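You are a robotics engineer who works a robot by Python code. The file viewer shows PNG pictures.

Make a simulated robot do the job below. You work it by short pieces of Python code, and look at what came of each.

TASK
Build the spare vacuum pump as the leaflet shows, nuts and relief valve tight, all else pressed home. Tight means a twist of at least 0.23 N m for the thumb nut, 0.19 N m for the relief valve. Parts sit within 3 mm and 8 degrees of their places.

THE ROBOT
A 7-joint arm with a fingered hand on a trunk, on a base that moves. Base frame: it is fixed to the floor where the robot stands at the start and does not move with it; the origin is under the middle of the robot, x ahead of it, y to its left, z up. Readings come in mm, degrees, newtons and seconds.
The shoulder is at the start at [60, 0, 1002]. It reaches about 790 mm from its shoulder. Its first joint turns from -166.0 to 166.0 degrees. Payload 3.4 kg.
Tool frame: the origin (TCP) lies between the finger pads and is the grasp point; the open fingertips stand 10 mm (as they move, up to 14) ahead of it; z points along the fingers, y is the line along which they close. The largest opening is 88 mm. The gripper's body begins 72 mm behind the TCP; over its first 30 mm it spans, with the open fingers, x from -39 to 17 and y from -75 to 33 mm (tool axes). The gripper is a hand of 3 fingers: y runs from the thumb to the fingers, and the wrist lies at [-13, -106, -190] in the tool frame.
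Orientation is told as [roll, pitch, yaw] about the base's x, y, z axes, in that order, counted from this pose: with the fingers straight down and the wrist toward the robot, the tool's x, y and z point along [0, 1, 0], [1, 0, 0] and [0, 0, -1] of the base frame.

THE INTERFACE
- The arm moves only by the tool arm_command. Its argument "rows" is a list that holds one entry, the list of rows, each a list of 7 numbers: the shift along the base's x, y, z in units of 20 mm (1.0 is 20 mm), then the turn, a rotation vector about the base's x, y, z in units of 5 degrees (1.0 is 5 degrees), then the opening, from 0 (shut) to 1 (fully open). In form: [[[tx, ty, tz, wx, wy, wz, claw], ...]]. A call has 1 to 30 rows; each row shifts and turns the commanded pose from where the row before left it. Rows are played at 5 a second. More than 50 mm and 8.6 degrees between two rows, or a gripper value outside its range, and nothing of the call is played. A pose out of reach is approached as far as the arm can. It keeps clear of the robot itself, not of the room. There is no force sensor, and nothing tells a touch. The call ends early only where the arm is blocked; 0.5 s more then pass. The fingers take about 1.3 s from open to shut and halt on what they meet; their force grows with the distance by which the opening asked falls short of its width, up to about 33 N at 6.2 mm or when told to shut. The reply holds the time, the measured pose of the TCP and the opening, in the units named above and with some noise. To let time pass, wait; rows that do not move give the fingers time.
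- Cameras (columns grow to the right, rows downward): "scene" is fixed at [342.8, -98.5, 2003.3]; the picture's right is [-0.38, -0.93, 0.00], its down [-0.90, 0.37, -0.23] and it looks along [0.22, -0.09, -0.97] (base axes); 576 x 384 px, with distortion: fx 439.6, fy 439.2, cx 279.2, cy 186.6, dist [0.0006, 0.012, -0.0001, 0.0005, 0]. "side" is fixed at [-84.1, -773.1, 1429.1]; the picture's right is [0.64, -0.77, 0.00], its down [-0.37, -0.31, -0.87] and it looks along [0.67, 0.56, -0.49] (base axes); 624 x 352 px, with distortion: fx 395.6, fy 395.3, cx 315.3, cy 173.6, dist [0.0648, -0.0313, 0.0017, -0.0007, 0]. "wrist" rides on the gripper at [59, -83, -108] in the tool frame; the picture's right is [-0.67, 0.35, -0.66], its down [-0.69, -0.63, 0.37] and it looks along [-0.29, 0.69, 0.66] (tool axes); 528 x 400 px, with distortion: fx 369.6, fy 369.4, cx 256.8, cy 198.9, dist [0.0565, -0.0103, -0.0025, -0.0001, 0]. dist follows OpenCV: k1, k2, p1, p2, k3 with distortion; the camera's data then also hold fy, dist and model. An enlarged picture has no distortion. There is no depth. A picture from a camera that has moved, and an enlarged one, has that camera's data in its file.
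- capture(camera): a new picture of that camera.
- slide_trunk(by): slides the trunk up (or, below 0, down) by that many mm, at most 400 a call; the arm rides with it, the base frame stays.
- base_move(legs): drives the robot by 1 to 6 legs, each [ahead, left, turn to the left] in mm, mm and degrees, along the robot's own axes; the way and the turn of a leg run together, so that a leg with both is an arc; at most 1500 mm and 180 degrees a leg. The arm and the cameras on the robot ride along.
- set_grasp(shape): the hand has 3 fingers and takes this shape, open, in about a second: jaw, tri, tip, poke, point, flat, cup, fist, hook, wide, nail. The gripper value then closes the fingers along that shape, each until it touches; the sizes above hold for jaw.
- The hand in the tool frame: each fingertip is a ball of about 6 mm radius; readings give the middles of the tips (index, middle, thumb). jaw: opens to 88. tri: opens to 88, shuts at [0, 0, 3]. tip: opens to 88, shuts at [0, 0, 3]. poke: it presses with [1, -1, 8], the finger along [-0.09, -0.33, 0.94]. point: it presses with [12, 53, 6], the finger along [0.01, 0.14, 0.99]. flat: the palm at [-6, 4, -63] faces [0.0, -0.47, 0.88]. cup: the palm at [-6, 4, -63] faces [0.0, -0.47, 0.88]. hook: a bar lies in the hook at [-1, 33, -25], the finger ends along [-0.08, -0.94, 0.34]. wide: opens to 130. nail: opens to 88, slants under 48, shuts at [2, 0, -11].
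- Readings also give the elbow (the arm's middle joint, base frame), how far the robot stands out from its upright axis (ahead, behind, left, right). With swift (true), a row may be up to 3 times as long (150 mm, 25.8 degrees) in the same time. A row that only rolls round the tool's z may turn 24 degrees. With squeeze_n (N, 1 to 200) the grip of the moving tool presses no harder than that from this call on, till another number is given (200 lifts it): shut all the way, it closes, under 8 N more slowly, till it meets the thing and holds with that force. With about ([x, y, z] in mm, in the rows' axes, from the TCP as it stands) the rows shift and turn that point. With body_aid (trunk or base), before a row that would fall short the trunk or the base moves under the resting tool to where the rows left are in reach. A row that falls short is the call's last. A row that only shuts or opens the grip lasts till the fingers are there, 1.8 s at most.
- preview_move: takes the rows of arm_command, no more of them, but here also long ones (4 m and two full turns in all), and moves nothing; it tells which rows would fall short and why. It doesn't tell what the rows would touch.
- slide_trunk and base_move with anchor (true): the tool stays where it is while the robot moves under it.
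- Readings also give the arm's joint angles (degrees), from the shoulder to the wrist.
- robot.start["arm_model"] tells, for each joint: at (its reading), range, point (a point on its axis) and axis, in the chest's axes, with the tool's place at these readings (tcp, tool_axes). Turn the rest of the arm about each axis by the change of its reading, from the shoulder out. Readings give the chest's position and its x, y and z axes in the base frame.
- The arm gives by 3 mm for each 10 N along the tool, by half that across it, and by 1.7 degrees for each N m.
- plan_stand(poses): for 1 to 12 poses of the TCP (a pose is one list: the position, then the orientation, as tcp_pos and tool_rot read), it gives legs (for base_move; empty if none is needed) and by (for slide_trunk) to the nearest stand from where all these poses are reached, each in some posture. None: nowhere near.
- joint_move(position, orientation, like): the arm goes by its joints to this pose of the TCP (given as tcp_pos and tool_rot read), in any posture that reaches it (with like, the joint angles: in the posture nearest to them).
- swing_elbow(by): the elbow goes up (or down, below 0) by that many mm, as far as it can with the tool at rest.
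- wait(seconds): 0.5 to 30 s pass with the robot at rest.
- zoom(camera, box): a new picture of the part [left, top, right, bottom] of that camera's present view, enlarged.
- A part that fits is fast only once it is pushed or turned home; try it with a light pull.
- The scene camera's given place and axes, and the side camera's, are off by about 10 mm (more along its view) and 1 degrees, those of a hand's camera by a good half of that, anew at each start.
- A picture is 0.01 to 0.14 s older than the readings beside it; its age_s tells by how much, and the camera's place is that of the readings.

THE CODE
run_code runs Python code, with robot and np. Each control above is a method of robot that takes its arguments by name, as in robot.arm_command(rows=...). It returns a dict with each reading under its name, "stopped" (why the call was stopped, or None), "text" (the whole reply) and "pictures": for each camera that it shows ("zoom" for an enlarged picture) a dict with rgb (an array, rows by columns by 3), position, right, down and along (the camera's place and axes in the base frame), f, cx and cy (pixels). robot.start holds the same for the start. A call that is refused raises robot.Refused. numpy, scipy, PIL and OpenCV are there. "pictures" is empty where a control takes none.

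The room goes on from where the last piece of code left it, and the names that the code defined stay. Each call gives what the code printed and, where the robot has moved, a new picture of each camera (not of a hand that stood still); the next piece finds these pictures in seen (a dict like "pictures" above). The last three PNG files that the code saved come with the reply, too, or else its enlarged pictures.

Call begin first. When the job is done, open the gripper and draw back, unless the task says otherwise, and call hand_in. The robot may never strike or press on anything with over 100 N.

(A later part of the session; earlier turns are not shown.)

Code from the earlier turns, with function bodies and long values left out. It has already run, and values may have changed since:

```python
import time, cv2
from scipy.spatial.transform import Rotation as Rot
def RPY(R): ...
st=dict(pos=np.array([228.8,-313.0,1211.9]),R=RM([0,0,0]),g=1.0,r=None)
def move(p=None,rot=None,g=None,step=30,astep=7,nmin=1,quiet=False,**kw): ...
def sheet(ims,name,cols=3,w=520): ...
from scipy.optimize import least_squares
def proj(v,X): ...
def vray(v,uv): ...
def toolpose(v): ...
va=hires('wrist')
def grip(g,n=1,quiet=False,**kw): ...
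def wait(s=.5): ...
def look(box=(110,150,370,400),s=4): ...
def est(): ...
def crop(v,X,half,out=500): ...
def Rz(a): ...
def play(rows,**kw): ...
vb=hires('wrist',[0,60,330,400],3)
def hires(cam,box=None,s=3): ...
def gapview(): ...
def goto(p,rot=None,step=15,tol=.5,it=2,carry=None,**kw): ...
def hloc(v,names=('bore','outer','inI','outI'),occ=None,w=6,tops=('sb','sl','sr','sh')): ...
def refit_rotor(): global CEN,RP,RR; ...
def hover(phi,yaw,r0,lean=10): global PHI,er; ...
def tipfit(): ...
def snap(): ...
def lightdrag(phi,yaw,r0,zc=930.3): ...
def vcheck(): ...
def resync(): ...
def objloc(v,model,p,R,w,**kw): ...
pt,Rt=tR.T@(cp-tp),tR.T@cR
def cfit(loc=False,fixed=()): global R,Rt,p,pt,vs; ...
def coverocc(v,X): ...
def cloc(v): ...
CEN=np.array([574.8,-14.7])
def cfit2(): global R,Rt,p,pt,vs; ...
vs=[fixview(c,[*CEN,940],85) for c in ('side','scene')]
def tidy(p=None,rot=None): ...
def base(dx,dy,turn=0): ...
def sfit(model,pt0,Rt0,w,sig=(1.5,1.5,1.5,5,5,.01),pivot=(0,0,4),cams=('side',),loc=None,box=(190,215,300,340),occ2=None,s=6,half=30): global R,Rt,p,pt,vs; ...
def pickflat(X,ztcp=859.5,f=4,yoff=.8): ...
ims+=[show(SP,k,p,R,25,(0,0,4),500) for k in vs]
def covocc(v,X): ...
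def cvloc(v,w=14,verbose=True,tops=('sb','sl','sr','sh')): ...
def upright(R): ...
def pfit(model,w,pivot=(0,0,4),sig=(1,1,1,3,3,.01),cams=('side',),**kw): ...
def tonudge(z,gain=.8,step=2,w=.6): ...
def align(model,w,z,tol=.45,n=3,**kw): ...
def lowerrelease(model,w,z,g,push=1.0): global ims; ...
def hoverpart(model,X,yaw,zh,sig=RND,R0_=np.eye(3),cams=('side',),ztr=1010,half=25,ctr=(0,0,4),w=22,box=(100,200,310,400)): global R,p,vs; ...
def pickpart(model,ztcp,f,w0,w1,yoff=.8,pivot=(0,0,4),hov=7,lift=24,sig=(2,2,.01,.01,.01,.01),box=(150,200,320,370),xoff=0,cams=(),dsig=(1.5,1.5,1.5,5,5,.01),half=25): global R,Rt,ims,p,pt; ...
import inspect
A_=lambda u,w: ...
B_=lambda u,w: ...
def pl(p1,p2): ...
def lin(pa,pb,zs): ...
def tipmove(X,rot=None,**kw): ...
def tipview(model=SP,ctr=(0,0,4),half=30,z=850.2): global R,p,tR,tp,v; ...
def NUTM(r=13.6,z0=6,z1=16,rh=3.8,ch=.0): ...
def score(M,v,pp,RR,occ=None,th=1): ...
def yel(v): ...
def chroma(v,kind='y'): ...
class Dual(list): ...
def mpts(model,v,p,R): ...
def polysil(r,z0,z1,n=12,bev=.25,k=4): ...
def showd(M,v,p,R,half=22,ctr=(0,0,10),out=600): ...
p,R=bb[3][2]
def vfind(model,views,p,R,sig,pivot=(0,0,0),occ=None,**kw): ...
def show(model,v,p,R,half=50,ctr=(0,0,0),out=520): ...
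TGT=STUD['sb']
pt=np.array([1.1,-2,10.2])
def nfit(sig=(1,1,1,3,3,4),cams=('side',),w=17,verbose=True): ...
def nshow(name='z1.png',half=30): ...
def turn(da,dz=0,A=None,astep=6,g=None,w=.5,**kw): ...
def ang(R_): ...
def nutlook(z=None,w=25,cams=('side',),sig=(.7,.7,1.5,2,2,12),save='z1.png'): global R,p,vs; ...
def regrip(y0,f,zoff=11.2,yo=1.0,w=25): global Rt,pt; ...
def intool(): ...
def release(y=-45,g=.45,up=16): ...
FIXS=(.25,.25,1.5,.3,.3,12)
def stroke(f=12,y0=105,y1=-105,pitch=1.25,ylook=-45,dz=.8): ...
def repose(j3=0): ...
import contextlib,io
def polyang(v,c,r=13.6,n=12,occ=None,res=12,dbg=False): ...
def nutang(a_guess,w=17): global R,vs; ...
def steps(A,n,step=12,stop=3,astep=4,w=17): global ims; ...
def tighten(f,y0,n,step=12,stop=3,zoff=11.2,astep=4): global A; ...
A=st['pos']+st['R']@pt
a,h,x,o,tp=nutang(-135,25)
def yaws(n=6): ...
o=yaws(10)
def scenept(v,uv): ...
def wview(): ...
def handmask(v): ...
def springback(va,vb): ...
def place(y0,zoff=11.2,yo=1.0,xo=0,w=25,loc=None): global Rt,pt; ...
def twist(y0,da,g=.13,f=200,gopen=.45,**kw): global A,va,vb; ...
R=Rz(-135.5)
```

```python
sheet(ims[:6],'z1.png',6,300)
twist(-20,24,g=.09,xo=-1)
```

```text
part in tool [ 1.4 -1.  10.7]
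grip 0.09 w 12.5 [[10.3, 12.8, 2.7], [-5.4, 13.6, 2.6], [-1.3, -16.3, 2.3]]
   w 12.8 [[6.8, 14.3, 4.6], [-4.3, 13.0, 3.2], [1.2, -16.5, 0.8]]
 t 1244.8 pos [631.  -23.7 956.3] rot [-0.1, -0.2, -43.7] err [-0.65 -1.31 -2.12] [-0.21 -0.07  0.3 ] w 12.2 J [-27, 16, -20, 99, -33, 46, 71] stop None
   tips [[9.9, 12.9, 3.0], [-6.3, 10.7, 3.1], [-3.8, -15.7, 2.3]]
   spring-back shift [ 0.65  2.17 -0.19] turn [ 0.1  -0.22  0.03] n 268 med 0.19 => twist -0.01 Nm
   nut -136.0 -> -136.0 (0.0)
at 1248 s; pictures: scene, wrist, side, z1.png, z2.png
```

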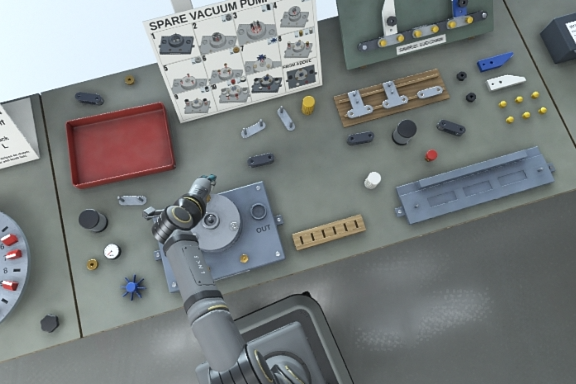

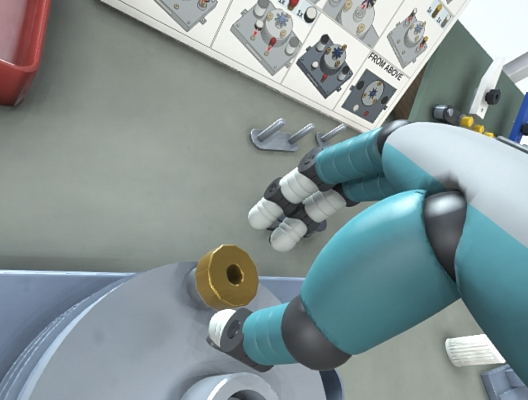

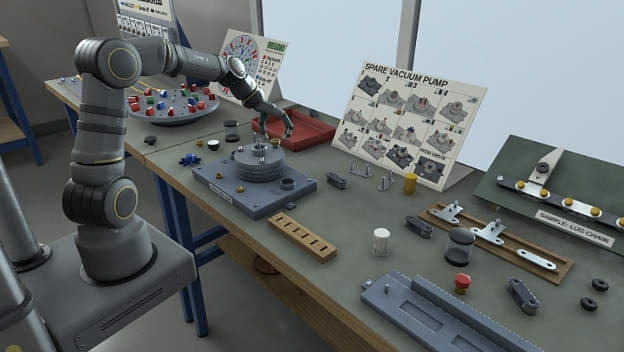

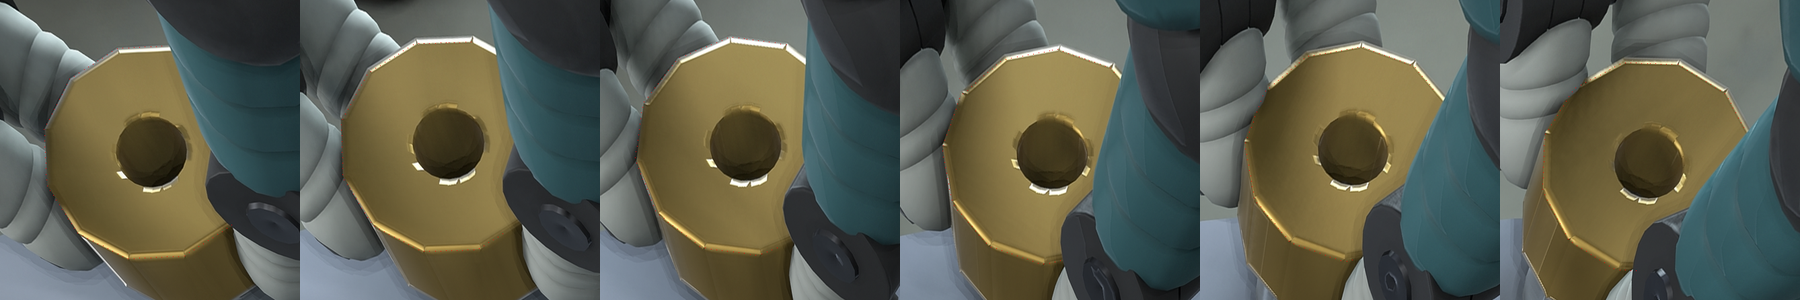

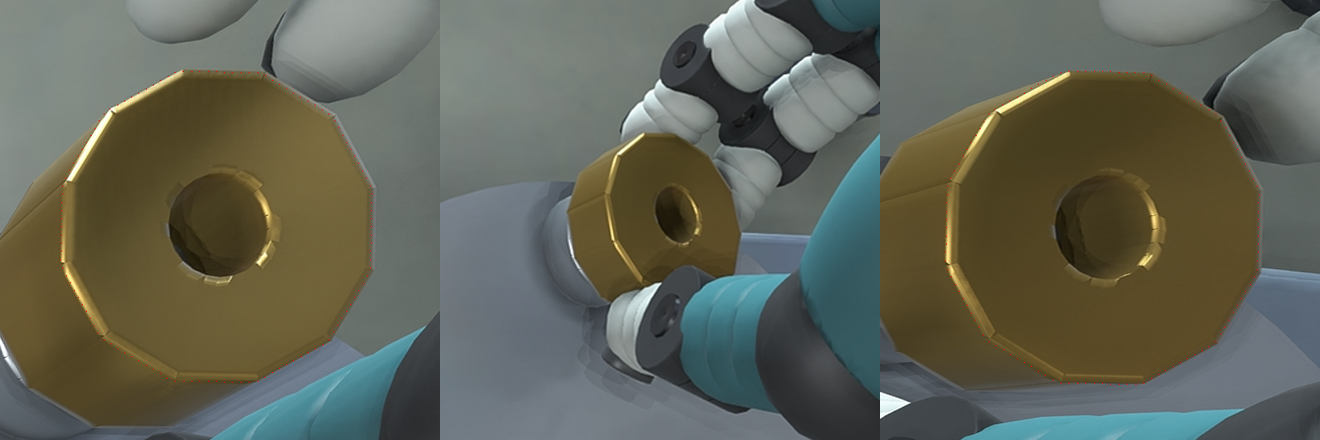

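```python
import time; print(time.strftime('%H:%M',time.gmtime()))
def trial(y0,xo,g,th,s=0,yo=1.0,sy=0,f=200,gopen=.47,zoff=11.2,loc=None,w=25,up=16):
    global A,va,vb
    with contextlib.redirect_stdout(io.StringIO()):
        place(y0,xo=xo,yo=yo,zoff=zoff,loc=loc,w=w); a0,h,x,o0,tp=nutang(ang(R),w); A=st['pos']+st['R']@pt; c0=pt.copy()
        grip(g,squeeze_n=f); wait(.6); t0=st['r']['fingertips']
        n=max(2,int(np.ceil(abs(th)/3))); rows=[]; P=st['pos'].copy(); sh=st['R']@[s,sy,0]
        for i in range(1,n+1):
            Q=A+Rz(-th*i/n)@(st['pos']-A)+sh*i/n; rows.append([*map(float,(Q-P)/20),0.,0.,float(-th/n/5),float(g)]); P=Q
        play(rows); wait(.5); t1=st['r']['fingertips']; va=wview()
        grip(gopen,quiet=True); wait(.5); vb=wview(); sb=springback(va,vb)
        a1,h,x,o1,tp=nutang(a0-min(th,20)/2,w); tR=toolpose(vs[0])[1]
        cN=np.r_[TGT+x[:2],0]; d=(tp-sb[:3]-cN); F=sb[:3]/.15; tau=-(sb[5]/1.7+(d[0]*F[1]-d[1]*F[0])/1000)
        move(st['pos']+[0,0,up],step=6,quiet=True); wait(.5)
    print('y%d xo%.1f g%.2f th%d s%.1f sy%.1f f%d | c0'%(y0,xo,g,th,s,sy,f),c0[:2].round(1),'c1',(tR.T@-d)[:2].round(1),'F',(tR.T@F)[:2].round(0),'Mz %.2f TAU %.2f nut %.1f (%.1f)'%(-sb[5]/1.7,tau,a1,a1-a0)); print('      ',t0,t1)
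    return tau,a1-a0,crop(va,np.r_[TGT,p[2]+9],35,400)
ims=[]
for args in [(-25,4,.14,8,0),(-25,4,.14,8,-3),(-25,2,.14,8,-3),(-25,2,.17,16,-2)]:
    ims.append(trial(*args)[2])
sheet(ims,'z2.png',4,400)
```

```text
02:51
Traceback (most recent call last):
  File "code142", line 19, in <module>
    ims.append(trial(*args)[2])
               ~~~~~^^^^^^^
  File "code142", line 5, in trial
    place(y0,xo=xo,yo=yo,zoff=zoff,loc=loc,w=w); a0,h,x,o0,tp=nutang(ang(R),w); A=st['pos']+st['R']@pt; c0=pt.copy()
    ~~~~~^^^^^^^^^^^^^^^^^^^^^^^^^^^^^^^^^^^^^^
  File "code140", line 35, in place
    if np.linalg.norm(e[:2])>4: raise RuntimeError('off %s'%e)
                                ^^^^^^^^^^^^^^^^^^^^^^^^^^^^^^
RuntimeError: off [ 2.56  3.71 -4.1 ]
at 1251 s; pictures: scene, wrist, side, 4408_zoom.png, 4409_zoom.png, 4410_zoom.png
```

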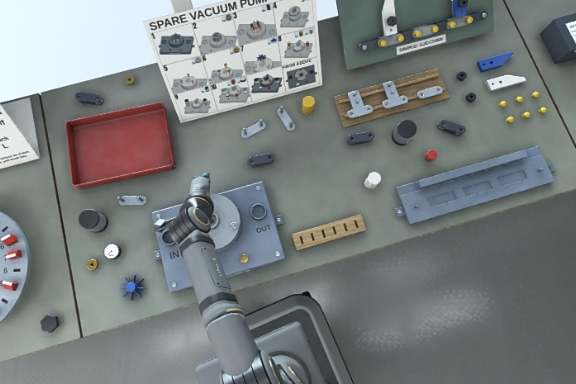

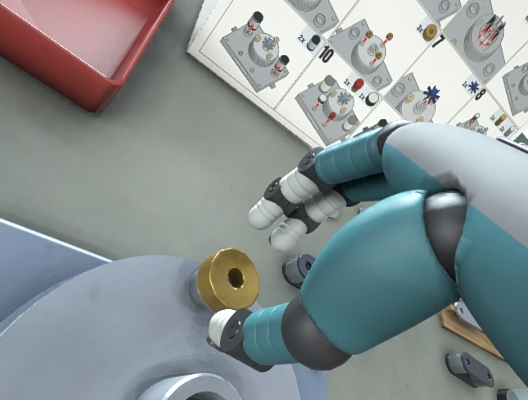

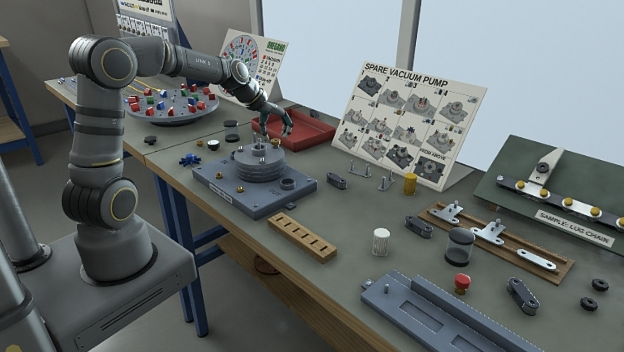

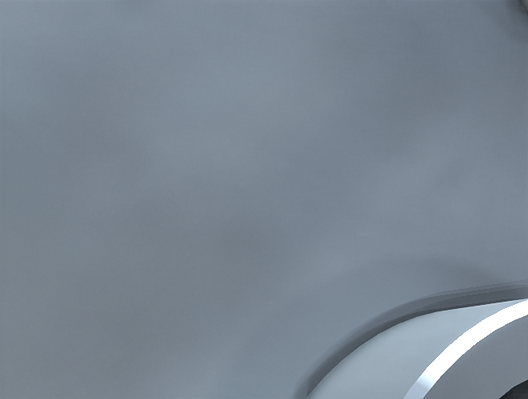

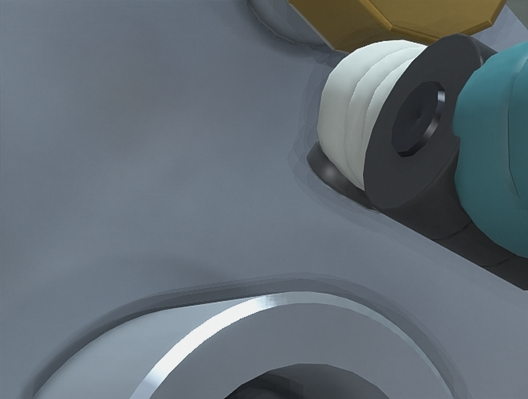

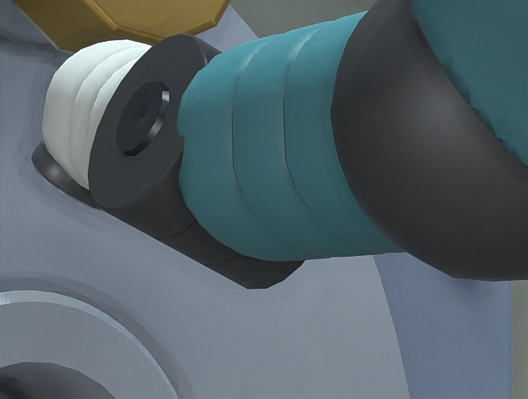

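```python
src=inspect.getsource(place).replace(">4: raise",">4+abs(xo)+abs(yo): raise"); exec(src)
ims=[]
for args in [(-25,4,.14,8,0),(-25,4,.14,8,-3),(-25,2,.14,8,-3),(-25,2,.17,16,-2)]:
    ims.append(trial(*args)[2])
sheet(ims,'z2.png',4,400)
```

```text
y-25 xo4.0 g0.14 th8 s0.0 sy0.0 f200 | c0 [-4.  -1.5] c1 [-15.5  -1.8] F [-27. -18.] Mz 0.13 TAU 0.08 nut -142.7 (-6.4)
       [[7.0, 10.9, 3.2], [-7.5, 11.6, 4.3], [8.5, 3.8, -2.9]] [[7.9, 12.9, 2.9], [-7.5, 13.0, 3.9], [9.7, 3.4, -3.7]]
y-25 xo4.0 g0.14 th8 s-3.0 sy0.0 f200 | c0 [-4.2 -0.4] c1 [-11.1  -5.6] F [-40. -18.] Mz 0.09 TAU 0.10 nut -150.5 (-8.4)
       [[7.2, 6.7, 2.4], [-6.9, 12.4, 3.9], [9.5, 1.2, -3.3]] [[7.9, 9.2, 3.3], [-7.0, 13.1, 5.4], [10.0, -0.4, -2.6]]
y-25 xo2.0 g0.14 th8 s-3.0 sy0.0 f200 | c0 [-1.9 -0.6] c1 [-11.4   4.4] F [-38.  16.] Mz 0.50 TAU 0.51 nut -151.2 (-1.8)
       [[6.5, 10.8, 2.2], [-9.1, 16.7, 2.9], [1.2, -13.9, 1.1]] [[8.0, 11.9, 2.3], [-7.1, 16.9, 3.3], [0.1, -13.6, 1.5]]
y-25 xo2.0 g0.17 th16 s-2.0 sy0.0 f200 | c0 [-1.6 -0.9] c1 [-7.7 -2.8] F [-32.  12.] Mz 0.27 TAU 0.30 nut -156.2 (-5.1)
       [[6.9, 12.6, 2.3], [-7.6, 17.8, 2.7], [0.2, -15.0, 2.2]] [[7.9, 10.5, 1.8], [-6.6, 16.1, 3.3], [-0.1, -16.3, 2.3]]
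at 1304 s; pictures: scene, wrist, side, z2.png
```

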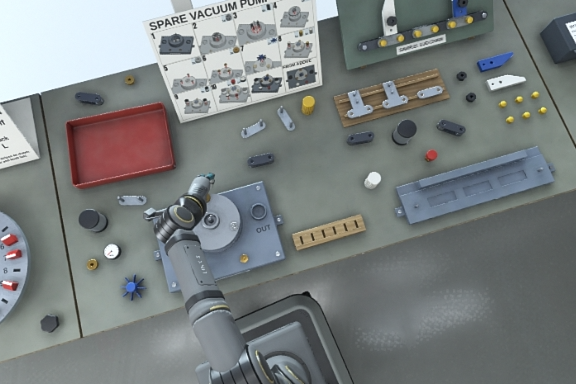

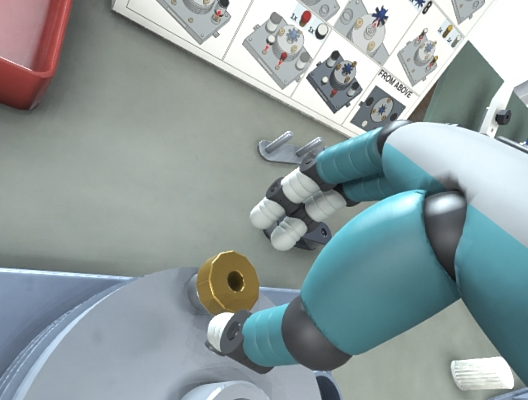

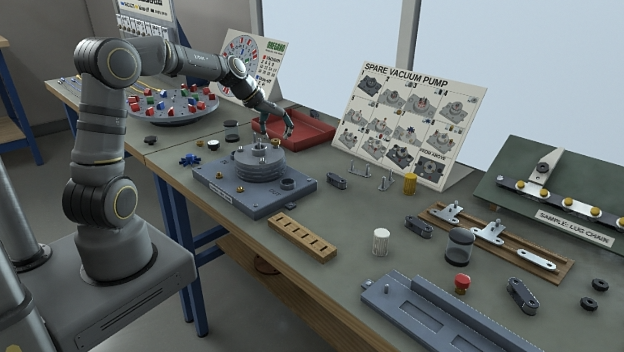

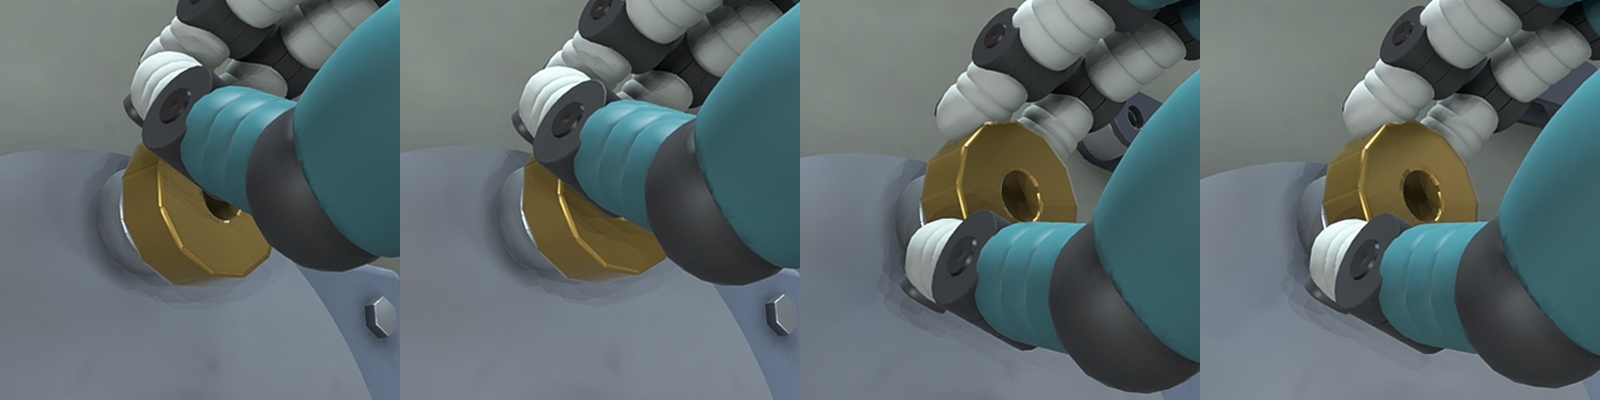

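```python
ims=[]
for args in [(-25,1.5,.17,12,-2.5),(-25,1,.17,14,-2.5)]:
    ims.append(trial(*args)[2])
nutlook(z=946.6,sig=FIXS); R=Rz(nutang(-157,25)[0]); print(ang(R))
sheet(ims,'z2.png',4,400)
```

```text
y-25 xo1.5 g0.17 th12 s-2.5 sy0.0 f200 | c0 [-1.6 -0.5] c1 [-6.7 -5. ] F [-19.  12.] Mz 0.15 TAU 0.16 nut -167.1 (-11.4)
       [[7.6, 15.2, 2.5], [-7.8, 15.5, 1.3], [-0.4, -15.0, 1.2]] [[7.6, 15.2, 2.5], [-6.7, 16.0, 3.2], [-0.3, -16.2, 1.6]]
y-25 xo1.0 g0.17 th14 s-2.5 sy0.0 f200 | c0 [-0.6 -0.9] c1 [-6.5  0.5] F [-14.   8.] Mz 0.09 TAU 0.10 nut -173.5 (-6.3)
       [[8.6, 13.7, 2.8], [-6.7, 15.0, 3.1], [-0.1, -17.6, 1.8]] [[8.6, 13.7, 2.8], [-6.7, 15.0, 3.1], [-0.9, -16.7, 3.2]]
locate [ 0.12 -0.74  0.35 -0.06 -0.01  0.01] inl 16 / 17
fit [632.55 -21.26 946.68] rpy [   0.17    0.51 -173.07] inl [(22, 28), (28, 43), (16, 22), (16, 22)]
   nut [-0.04 -0.43] z 946.68 ang -173.1 tool [632.43 -22.58 973.74]
-143.48178165712918
at 1331 s; pictures: scene, wrist, side, z1.png, z2.png
```

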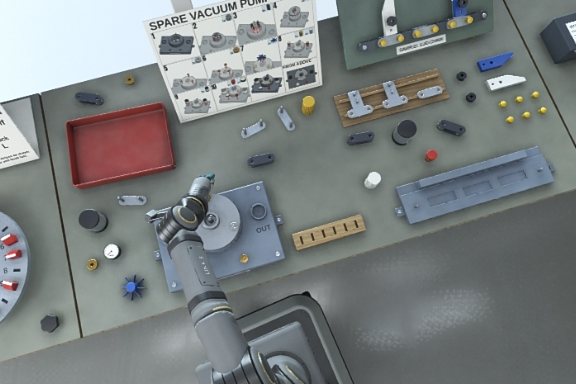

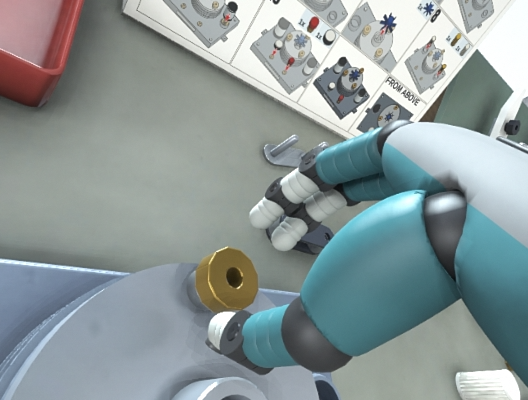

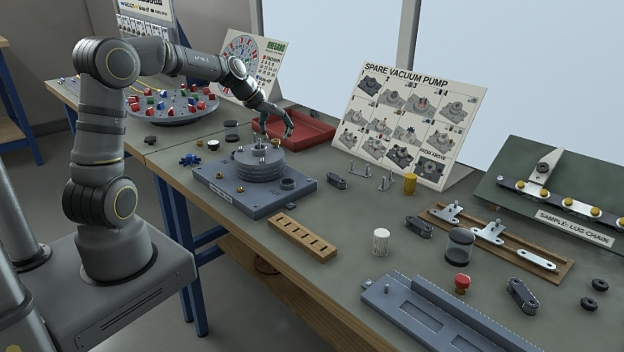

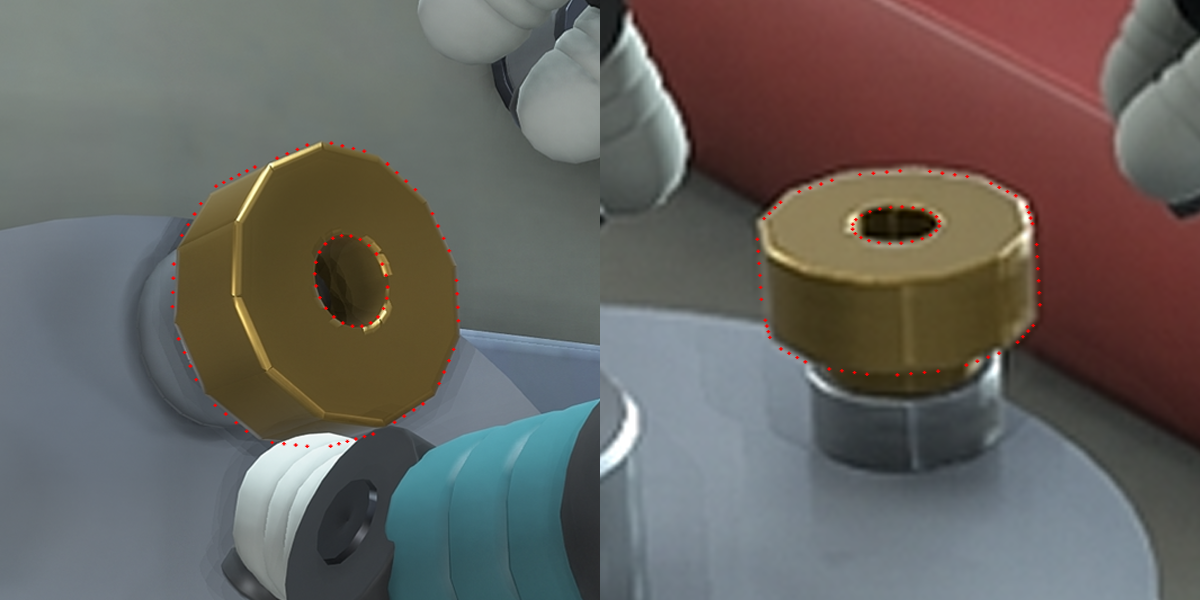

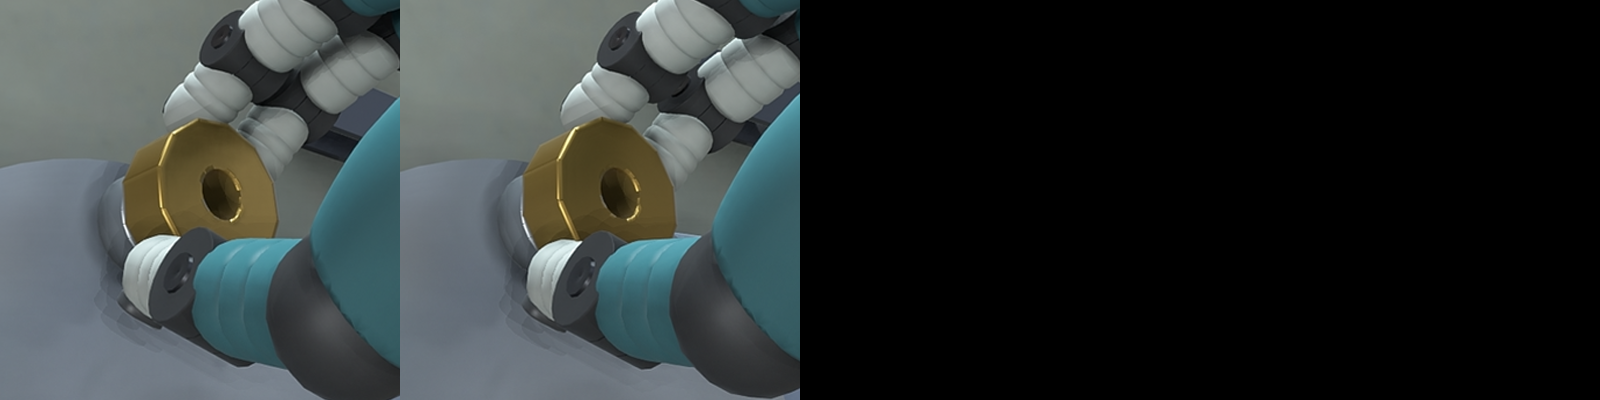

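```python
src=inspect.getsource(trial).replace("(tR.T@-d)[:2]","(tR.T@-np.r_[d[:2],0])[:2]").replace("print('      ',t0,t1)","print('      ',t1,'read yaw %.2f'%(Rot.from_matrix(toolpose(va)[1]@toolpose(vb)[1].T).as_rotvec(degrees=True)[2]),'img',sb.round(2))")
exec(src); R=Rz(-173.5)
ims=[]
for args in [(-25,1.5,.17,12,-2.5)]*4:
    ims.append(trial(*args)[2])
sheet(ims,'z2.png',4,400)
```

```text
y-25 xo1.5 g0.17 th12 s-2.5 sy0.0 f200 | c0 [-1.5 -0.9] c1 [-2.2 -0.4] F [-21.   9.] Mz 0.17 TAU 0.20 nut -179.2 (-5.5)
       [[7.4, 12.9, 2.8], [-6.4, 15.6, 1.9], [-0.8, -15.5, 1.5]] read yaw 0.27 img [-0.79 -3.28 -0.35 -0.07  0.15 -0.29]
y-25 xo1.5 g0.17 th12 s-2.5 sy0.0 f200 | c0 [-1.2 -1. ] c1 [-1.8 -0.3] F [-16.   8.] Mz 0.33 TAU 0.35 nut -181.8 (-2.7)
       [[7.9, 13.0, 2.9], [-6.7, 16.0, 3.4], [-0.5, -16.3, 1.9]] read yaw 0.39 img [-0.46 -2.73  0.25 -0.07  0.04 -0.57]
y-25 xo1.5 g0.17 th12 s-2.5 sy0.0 f200 | c0 [-1.2 -0.7] c1 [-2.8  0. ] F [-20.   5.] Mz 0.18 TAU 0.19 nut 174.9 (-4.0)
       [[7.9, 13.6, 2.6], [-7.3, 16.4, 3.5], [0.4, -15.6, 1.7]] read yaw 0.23 img [-1.22 -2.76 -0.43 -0.07  0.17 -0.31]
y-25 xo1.5 g0.17 th12 s-2.5 sy0.0 f200 | c0 [-1.9 -0.7] c1 [-4.1  0.4] F [-33.  12.] Mz 0.17 TAU 0.21 nut 168.9 (-6.2)
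       [[7.3, 11.6, 3.1], [-7.2, 15.7, 3.4], [1.5, -15.3, 1.3]] read yaw 0.27 img [-1.55 -5.03  0.17 -0.23  0.16 -0.29]
at 1384 s; pictures: scene, wrist, side, z2.png
```

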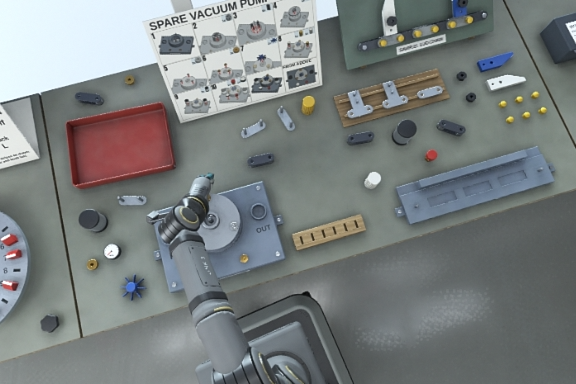

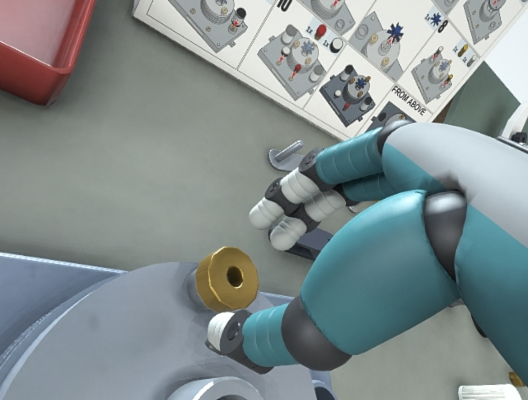

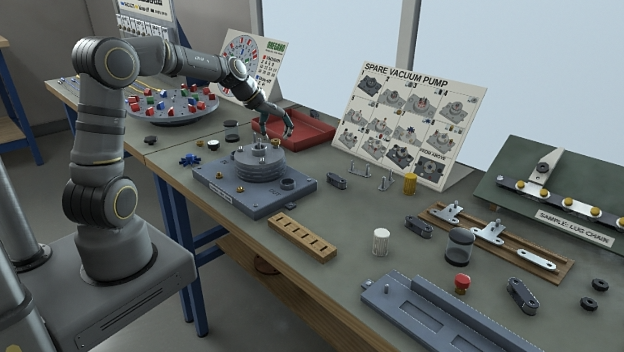

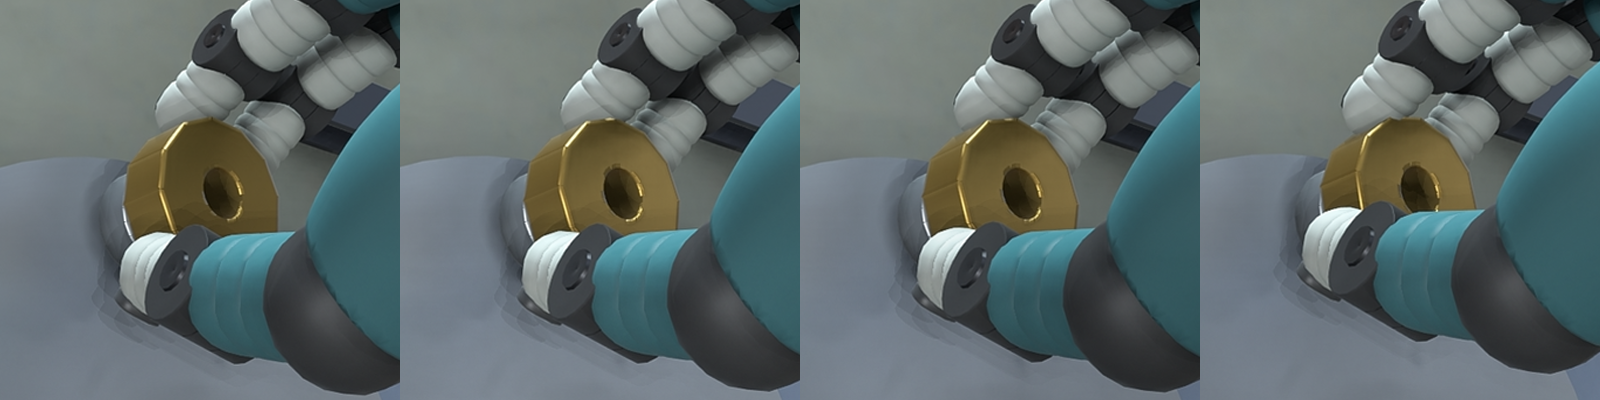

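```python
def longtwist(y0,n,step=10,xo=1.5,g=.17,s=-2.5,yo=1.0,gopen=.47,loc=None,w=25,wc=16,zoff=11.2,up=16,stop=3):
    global A,ims,R
    with contextlib.redirect_stdout(io.StringIO()):
        place(y0,xo=xo,yo=yo,zoff=zoff,loc=loc,w=w); a0,h0,x,o0,tp=nutang(ang(R),w); A=st['pos']+st['R']@pt
        e0=tp-st['pos']; grip(g,squeeze_n=200); move(st['pos']+st['R']@[s,0,0],step=1.3,quiet=True); wait(.5)
    a=a0; ims=[o0]; still=0; ye=[]
    for i in range(n+1):
        if i:
            with contextlib.redirect_stdout(io.StringIO()): turn(-step,0,A,astep=3)
        a1,h,x,o,tp=nutang(a-(step/2 if i else 2),wc); T=np.array(st['r']['fingertips']); ye.append(h-RPY(st['R'])[2])
        print('hand %.0f nut %.1f (d %.1f)'%(h-h0,a1-a0,a1-a),x,'defl',(st['R'].T@(tp-st['pos']-e0)).round(1),'yawerr %.2f'%ye[-1],T[:,:2].tolist()); ims.append(o)
        still=still+1 if (i and a-a1<step*.15) else 0; a=a1
        if still>=stop or T[2,1]>-9 or abs(T[2,0])>5.5 or T[0,1]<7: break
    va=wview(); grip(gopen,quiet=True); wait(.5); vb=wview(); springback(va,vb)
    a1,h,x,o,tp=nutang(a,w); ims.append(o); print('total %.1f now %.1f mean yawerr %.2f'%(a1-a0,a1,np.mean(ye[1:])))
    move(st['pos']+[0,0,up],step=6,quiet=True); wait(.5); sheet(ims[:12],'z2.png',6,300); return a1-a0
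longtwist(10,7)
```

```text
hand 0 nut -1.3 (d -1.3) [-0.2 -0.8 13.4] defl [ 1.1 -1.   1.3] yawerr 0.00 [[6.6, 13.9], [-8.2, 14.6], [0.0, -17.3]]
hand -9 nut -7.2 (d -5.9) [-0.3 -1.2 13.5] defl [ 1.1 -1.5  0.9] yawerr 0.49 [[6.5, 15.1], [-7.2, 15.0], [0.4, -16.6]]
hand -19 nut -12.9 (d -5.7) [-0.8  0.  13.6] defl [ 1.  -1.3  1.3] yawerr 0.33 [[6.5, 15.1], [-5.6, 14.8], [-0.4, -17.1]]
hand -30 nut -19.5 (d -6.6) [-0.6 -0.2 13.6] defl [-0.1 -0.7  1.4] yawerr 0.30 [[9.1, 14.8], [-7.0, 13.9], [-0.1, -17.4]]
hand -39 nut -20.3 (d -0.8) [ 0.6 -0.1 13.7] defl [ 3.6 -0.4  1. ] yawerr 0.38 [[7.3, 14.3], [-6.8, 16.3], [1.4, -16.0]]
hand -49 nut -19.5 (d 0.8) [-0.5 -0.6 13.7] defl [ 3.4 -1.5  1. ] yawerr 0.54 [[7.2, 13.0], [-8.2, 16.3], [-1.1, -15.9]]
hand -59 nut -22.4 (d -2.9) [-0.3 -0.3 13.8] defl [ 3.1 -2.1  0.9] yawerr 0.36 [[8.1, 13.4], [-5.8, 16.5], [-0.6, -15.7]]
hand -69 nut -34.2 (d -11.8) [-0.4  0.3 13.7] defl [ 2.2 -1.9  1.4] yawerr 0.41 [[8.9, 13.9], [-6.2, 16.2], [-0.1, -15.8]]
   spring-back shift [-1.2  -2.41 -0.11] turn [-0.06  0.09 -0.57] n 229 med 0.21 => twist 0.34 Nm
total -33.2 now 135.2 mean yawerr 0.40
at 1412 s; pictures: scene, wrist, side, z2.png
```

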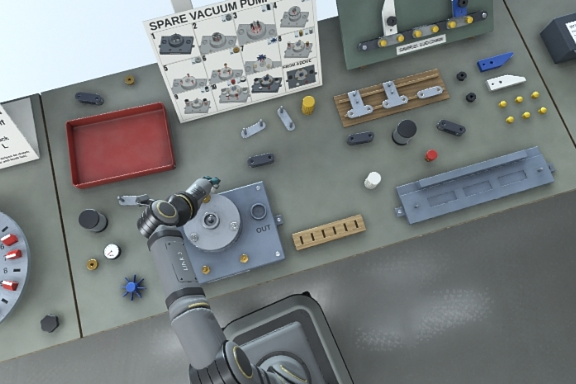

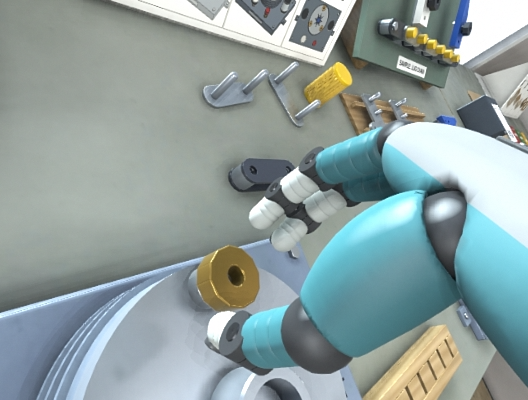

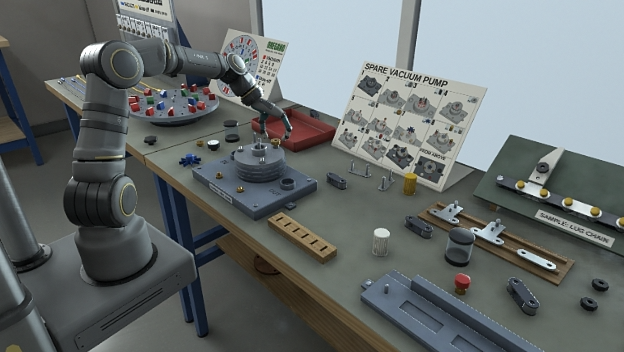

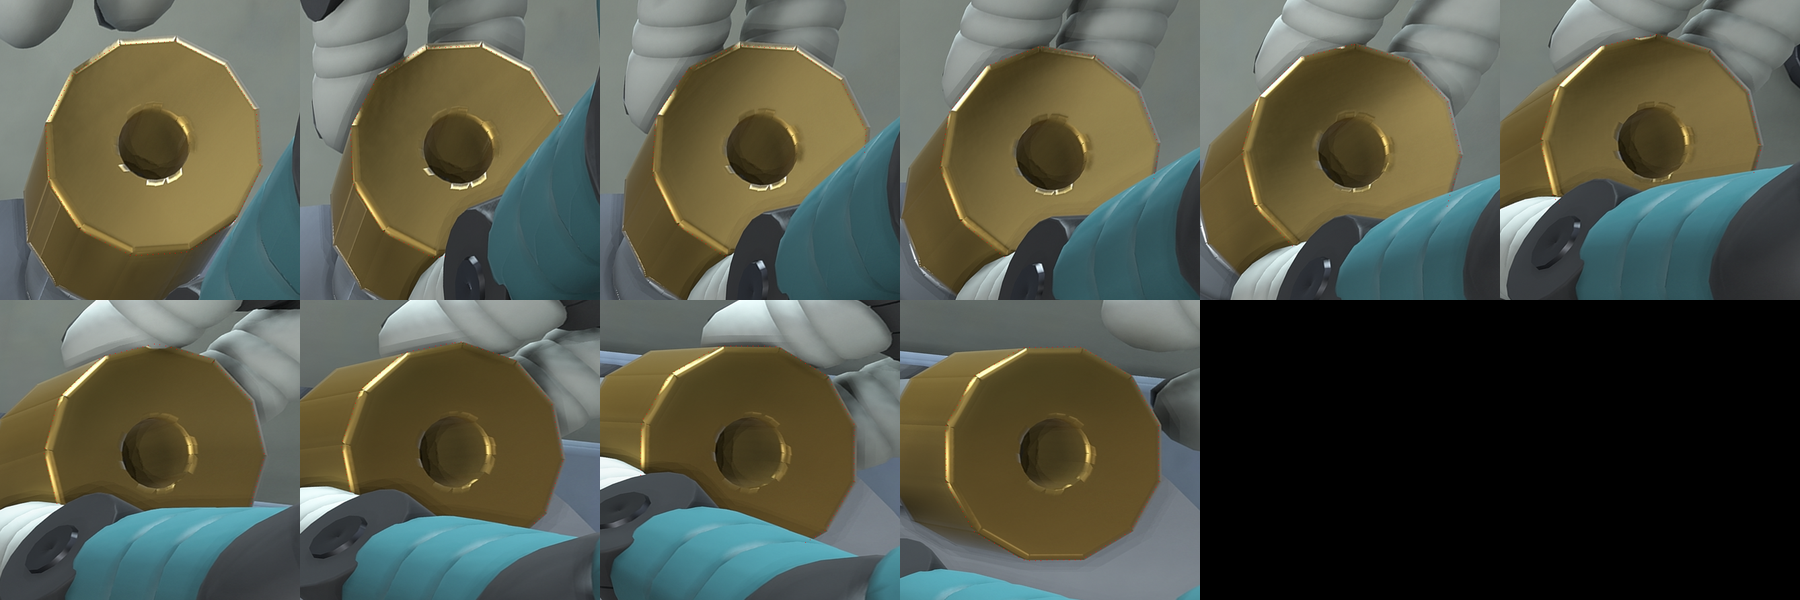

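```python
move([*TGT,985],[0,0,-10],step=10,quiet=True); wait()
Rn=R.copy()
for i in range(5):
    grip(.3,quiet=True); wait(.5)
    with contextlib.redirect_stdout(io.StringIO()): turn(-12,0,st['pos']+st['R']@[-1.5,-1,0],astep=3)
    va=wview(); grip(.47,quiet=True); wait(.5); vb=wview(); springback(va,vb)
    print('     read',[round(Rot.from_matrix(toolpose(k)[1]@st['R'].T).as_rotvec(degrees=True)[2],2) for k in (va,vb)],va['J'],vb['J'])
```

```text
spring-back shift [-0.02 -0.03 -0.05] turn [-0.   -0.02  0.02] n 271 med 0.14 => twist -0.01 Nm
     read [np.float64(0.22), np.float64(0.22)] [-27.1, 10.2, -25.1, 101.8, -18.6, 36.2, 37.8] [-27.1, 10.2, -25.1, 101.8, -18.6, 36.2, 37.8]
   spring-back shift [-0.01 -0.01 -0.07] turn [-0.   -0.01  0.01] n 321 med 0.04 => twist -0.00 Nm
     read [np.float64(0.2), np.float64(0.2)] [-31.6, 12.7, -27.7, 99.2, -25.6, 42.7, 55.1] [-31.5, 12.7, -27.7, 99.2, -25.6, 42.7, 55.1]
   spring-back shift [-0.   -0.01  0.  ] turn [ 0.   -0.01  0.01] n 291 med 0.06 => twist -0.01 Nm
     read [np.float64(-0.06), np.float64(-0.06)] [-34.5, 16.4, -29.4, 94.8, -27.7, 51.0, 68.2] [-34.5, 16.4, -29.4, 94.8, -27.7, 51.0, 68.2]
   spring-back shift [0.01 0.   0.01] turn [0. 0. 0.] n 268 med 0.06 => twist -0.00 Nm
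     read [np.float64(0.2), np.float64(0.2)] [-36.0, 20.8, -30.7, 89.6, -27.2, 59.1, 78.2] [-36.0, 20.8, -30.7, 89.6, -27.2, 59.1, 78.2]
   spring-back shift [-0.03  0.02  0.  ] turn [ 0.   -0.01  0.02] n 275 med 0.2 => twist -0.01 Nm
     read [np.float64(0.23), np.float64(0.24)] [-36.2, 26.1, -31.8, 83.1, -24.8, 67.7, 86.5] [-36.2, 26.1, -31.8, 83.1, -24.8, 67.7, 86.5]
at 1439 s; pictures: scene, wrist, side, 5525_zoom.png, 5526_zoom.png, 5527_zoom.png
```

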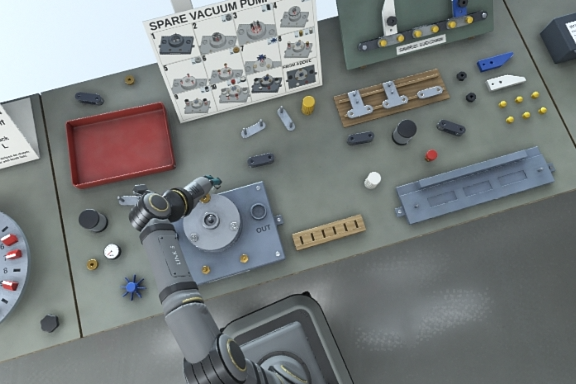

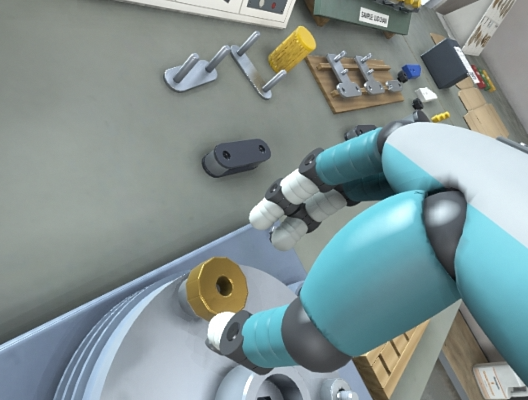

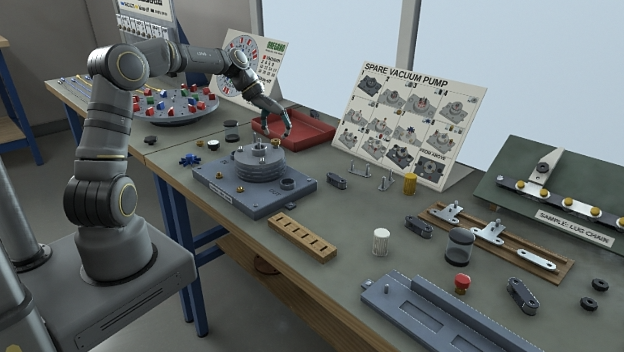

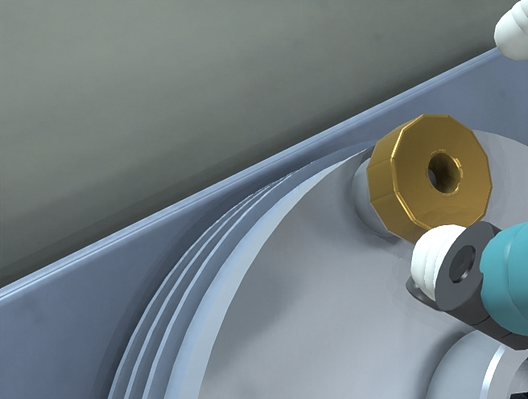

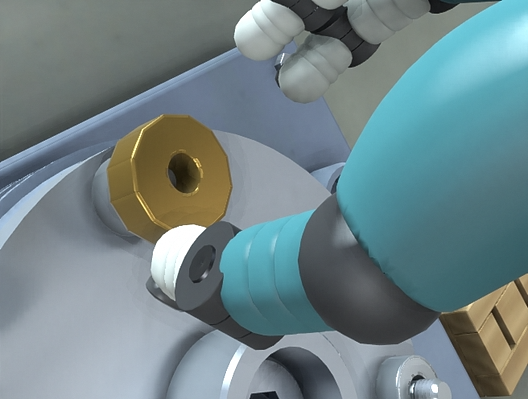

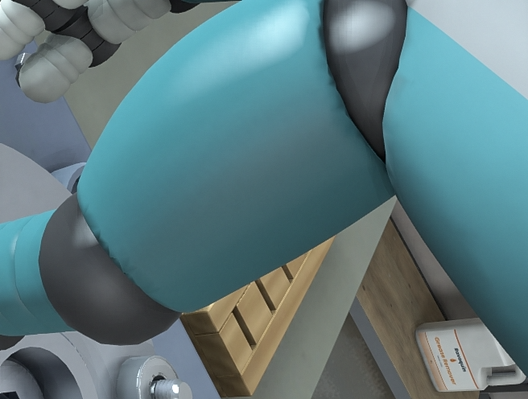

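```python
R=Rn; move([*TGT,975],[0,0,-45],quiet=True); repose(10)
nutlook(z=946.6,sig=FIXS); R=Rz(nutang(135,25)[0]); print(ang(R))
ims=[]
for args in [(-75,1,.17,0,-2),(-75,1,.17,4,-2),(-75,1,.17,8,-2),(-75,1,.17,12,-2)]:
    ims.append(trial(*args)[2]); print('       J',np.round(np.array(vb['J'])-va['J'],2))
sheet(ims,'z2.png',4,400)
```

```text
t 1444.9 pos [632.7 -20.8 983.1] rot [0.1, -0.1, -45.0] err [0.11 0.02 0.1 ] [-0.   -0.14  0.  ] w 41.5 J [-5, 14, 6, 96, -40, 54, 75] stop None
locate [-0.51 -0.53  0.12 -0.04  0.04 -0.01] inl 16 / 17
fit [632.47 -21.44 946.68] rpy [  0.16   0.39 135.08] inl [(23, 26), (28, 46), (16, 20), (17, 23)]
   nut [-0.12 -0.62] z 946.68 ang 135.1 tool [631.5  -21.07 983.84]
135.79362369720195
y-75 xo1.0 g0.17 th0 s-2.0 sy0.0 f200 | c0 [-0.6 -1.4] c1 [-1.5  1.3] F [-18.   8.] Mz 0.01 TAU 0.00 nut 135.3 (0.8)
       [[8.4, 15.4, 3.3], [-6.5, 16.1, 3.7], [1.3, -15.7, 1.7]] read yaw -0.04 img [-2.29 -1.8  -0.17  0.15  0.5  -0.02]
       J [ 0.2 -0.1  0.1  0.2  0.3  0.1 -0.5]
y-75 xo1.0 g0.17 th4 s-2.0 sy0.0 f200 | c0 [-1.6 -0.8] c1 [-1.7  0.4] F [-15.   8.] Mz 0.17 TAU 0.18 nut 134.7 (-0.6)
       [[8.3, 13.3, 3.0], [-7.8, 16.3, 3.1], [0.5, -15.8, 2.5]] read yaw 0.20 img [-1.97 -1.65 -0.12 -0.02  0.11 -0.29]
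       J [ 0.1  0.  -0.1  0.2  0.   0.2  0.2]
y-75 xo1.0 g0.17 th8 s-2.0 sy0.0 f200 | c0 [-0.6 -0.8] c1 [-1.3  0.6] F [-13.   5.] Mz 0.11 TAU 0.11 nut 134.9 (0.1)
       [[9.0, 13.8, 2.9], [-8.0, 14.7, 3.1], [0.0, -15.4, 2.0]] read yaw 0.26 img [-1.9  -1.04 -0.23 -0.03  0.15 -0.18]
       J [0.  0.  0.  0.2 0.1 0.1 0.1]
y-75 xo1.0 g0.17 th12 s-2.0 sy0.0 f200 | c0 [-1.  -1.6] c1 [-0.2  0.1] F [-12.  12.] Mz 0.15 TAU 0.15 nut 134.4 (0.1)
       [[7.7, 14.1, 2.5], [-6.4, 16.3, 3.6], [-1.3, -16.1, 1.9]] read yaw 0.27 img [-1.67 -1.85 -0.32  0.01  0.18 -0.25]
       J [ 0.1  0.  -0.1  0.2  0.   0.   0. ]
at 1502 s; pictures: scene, wrist, side, z1.png, z2.png
```

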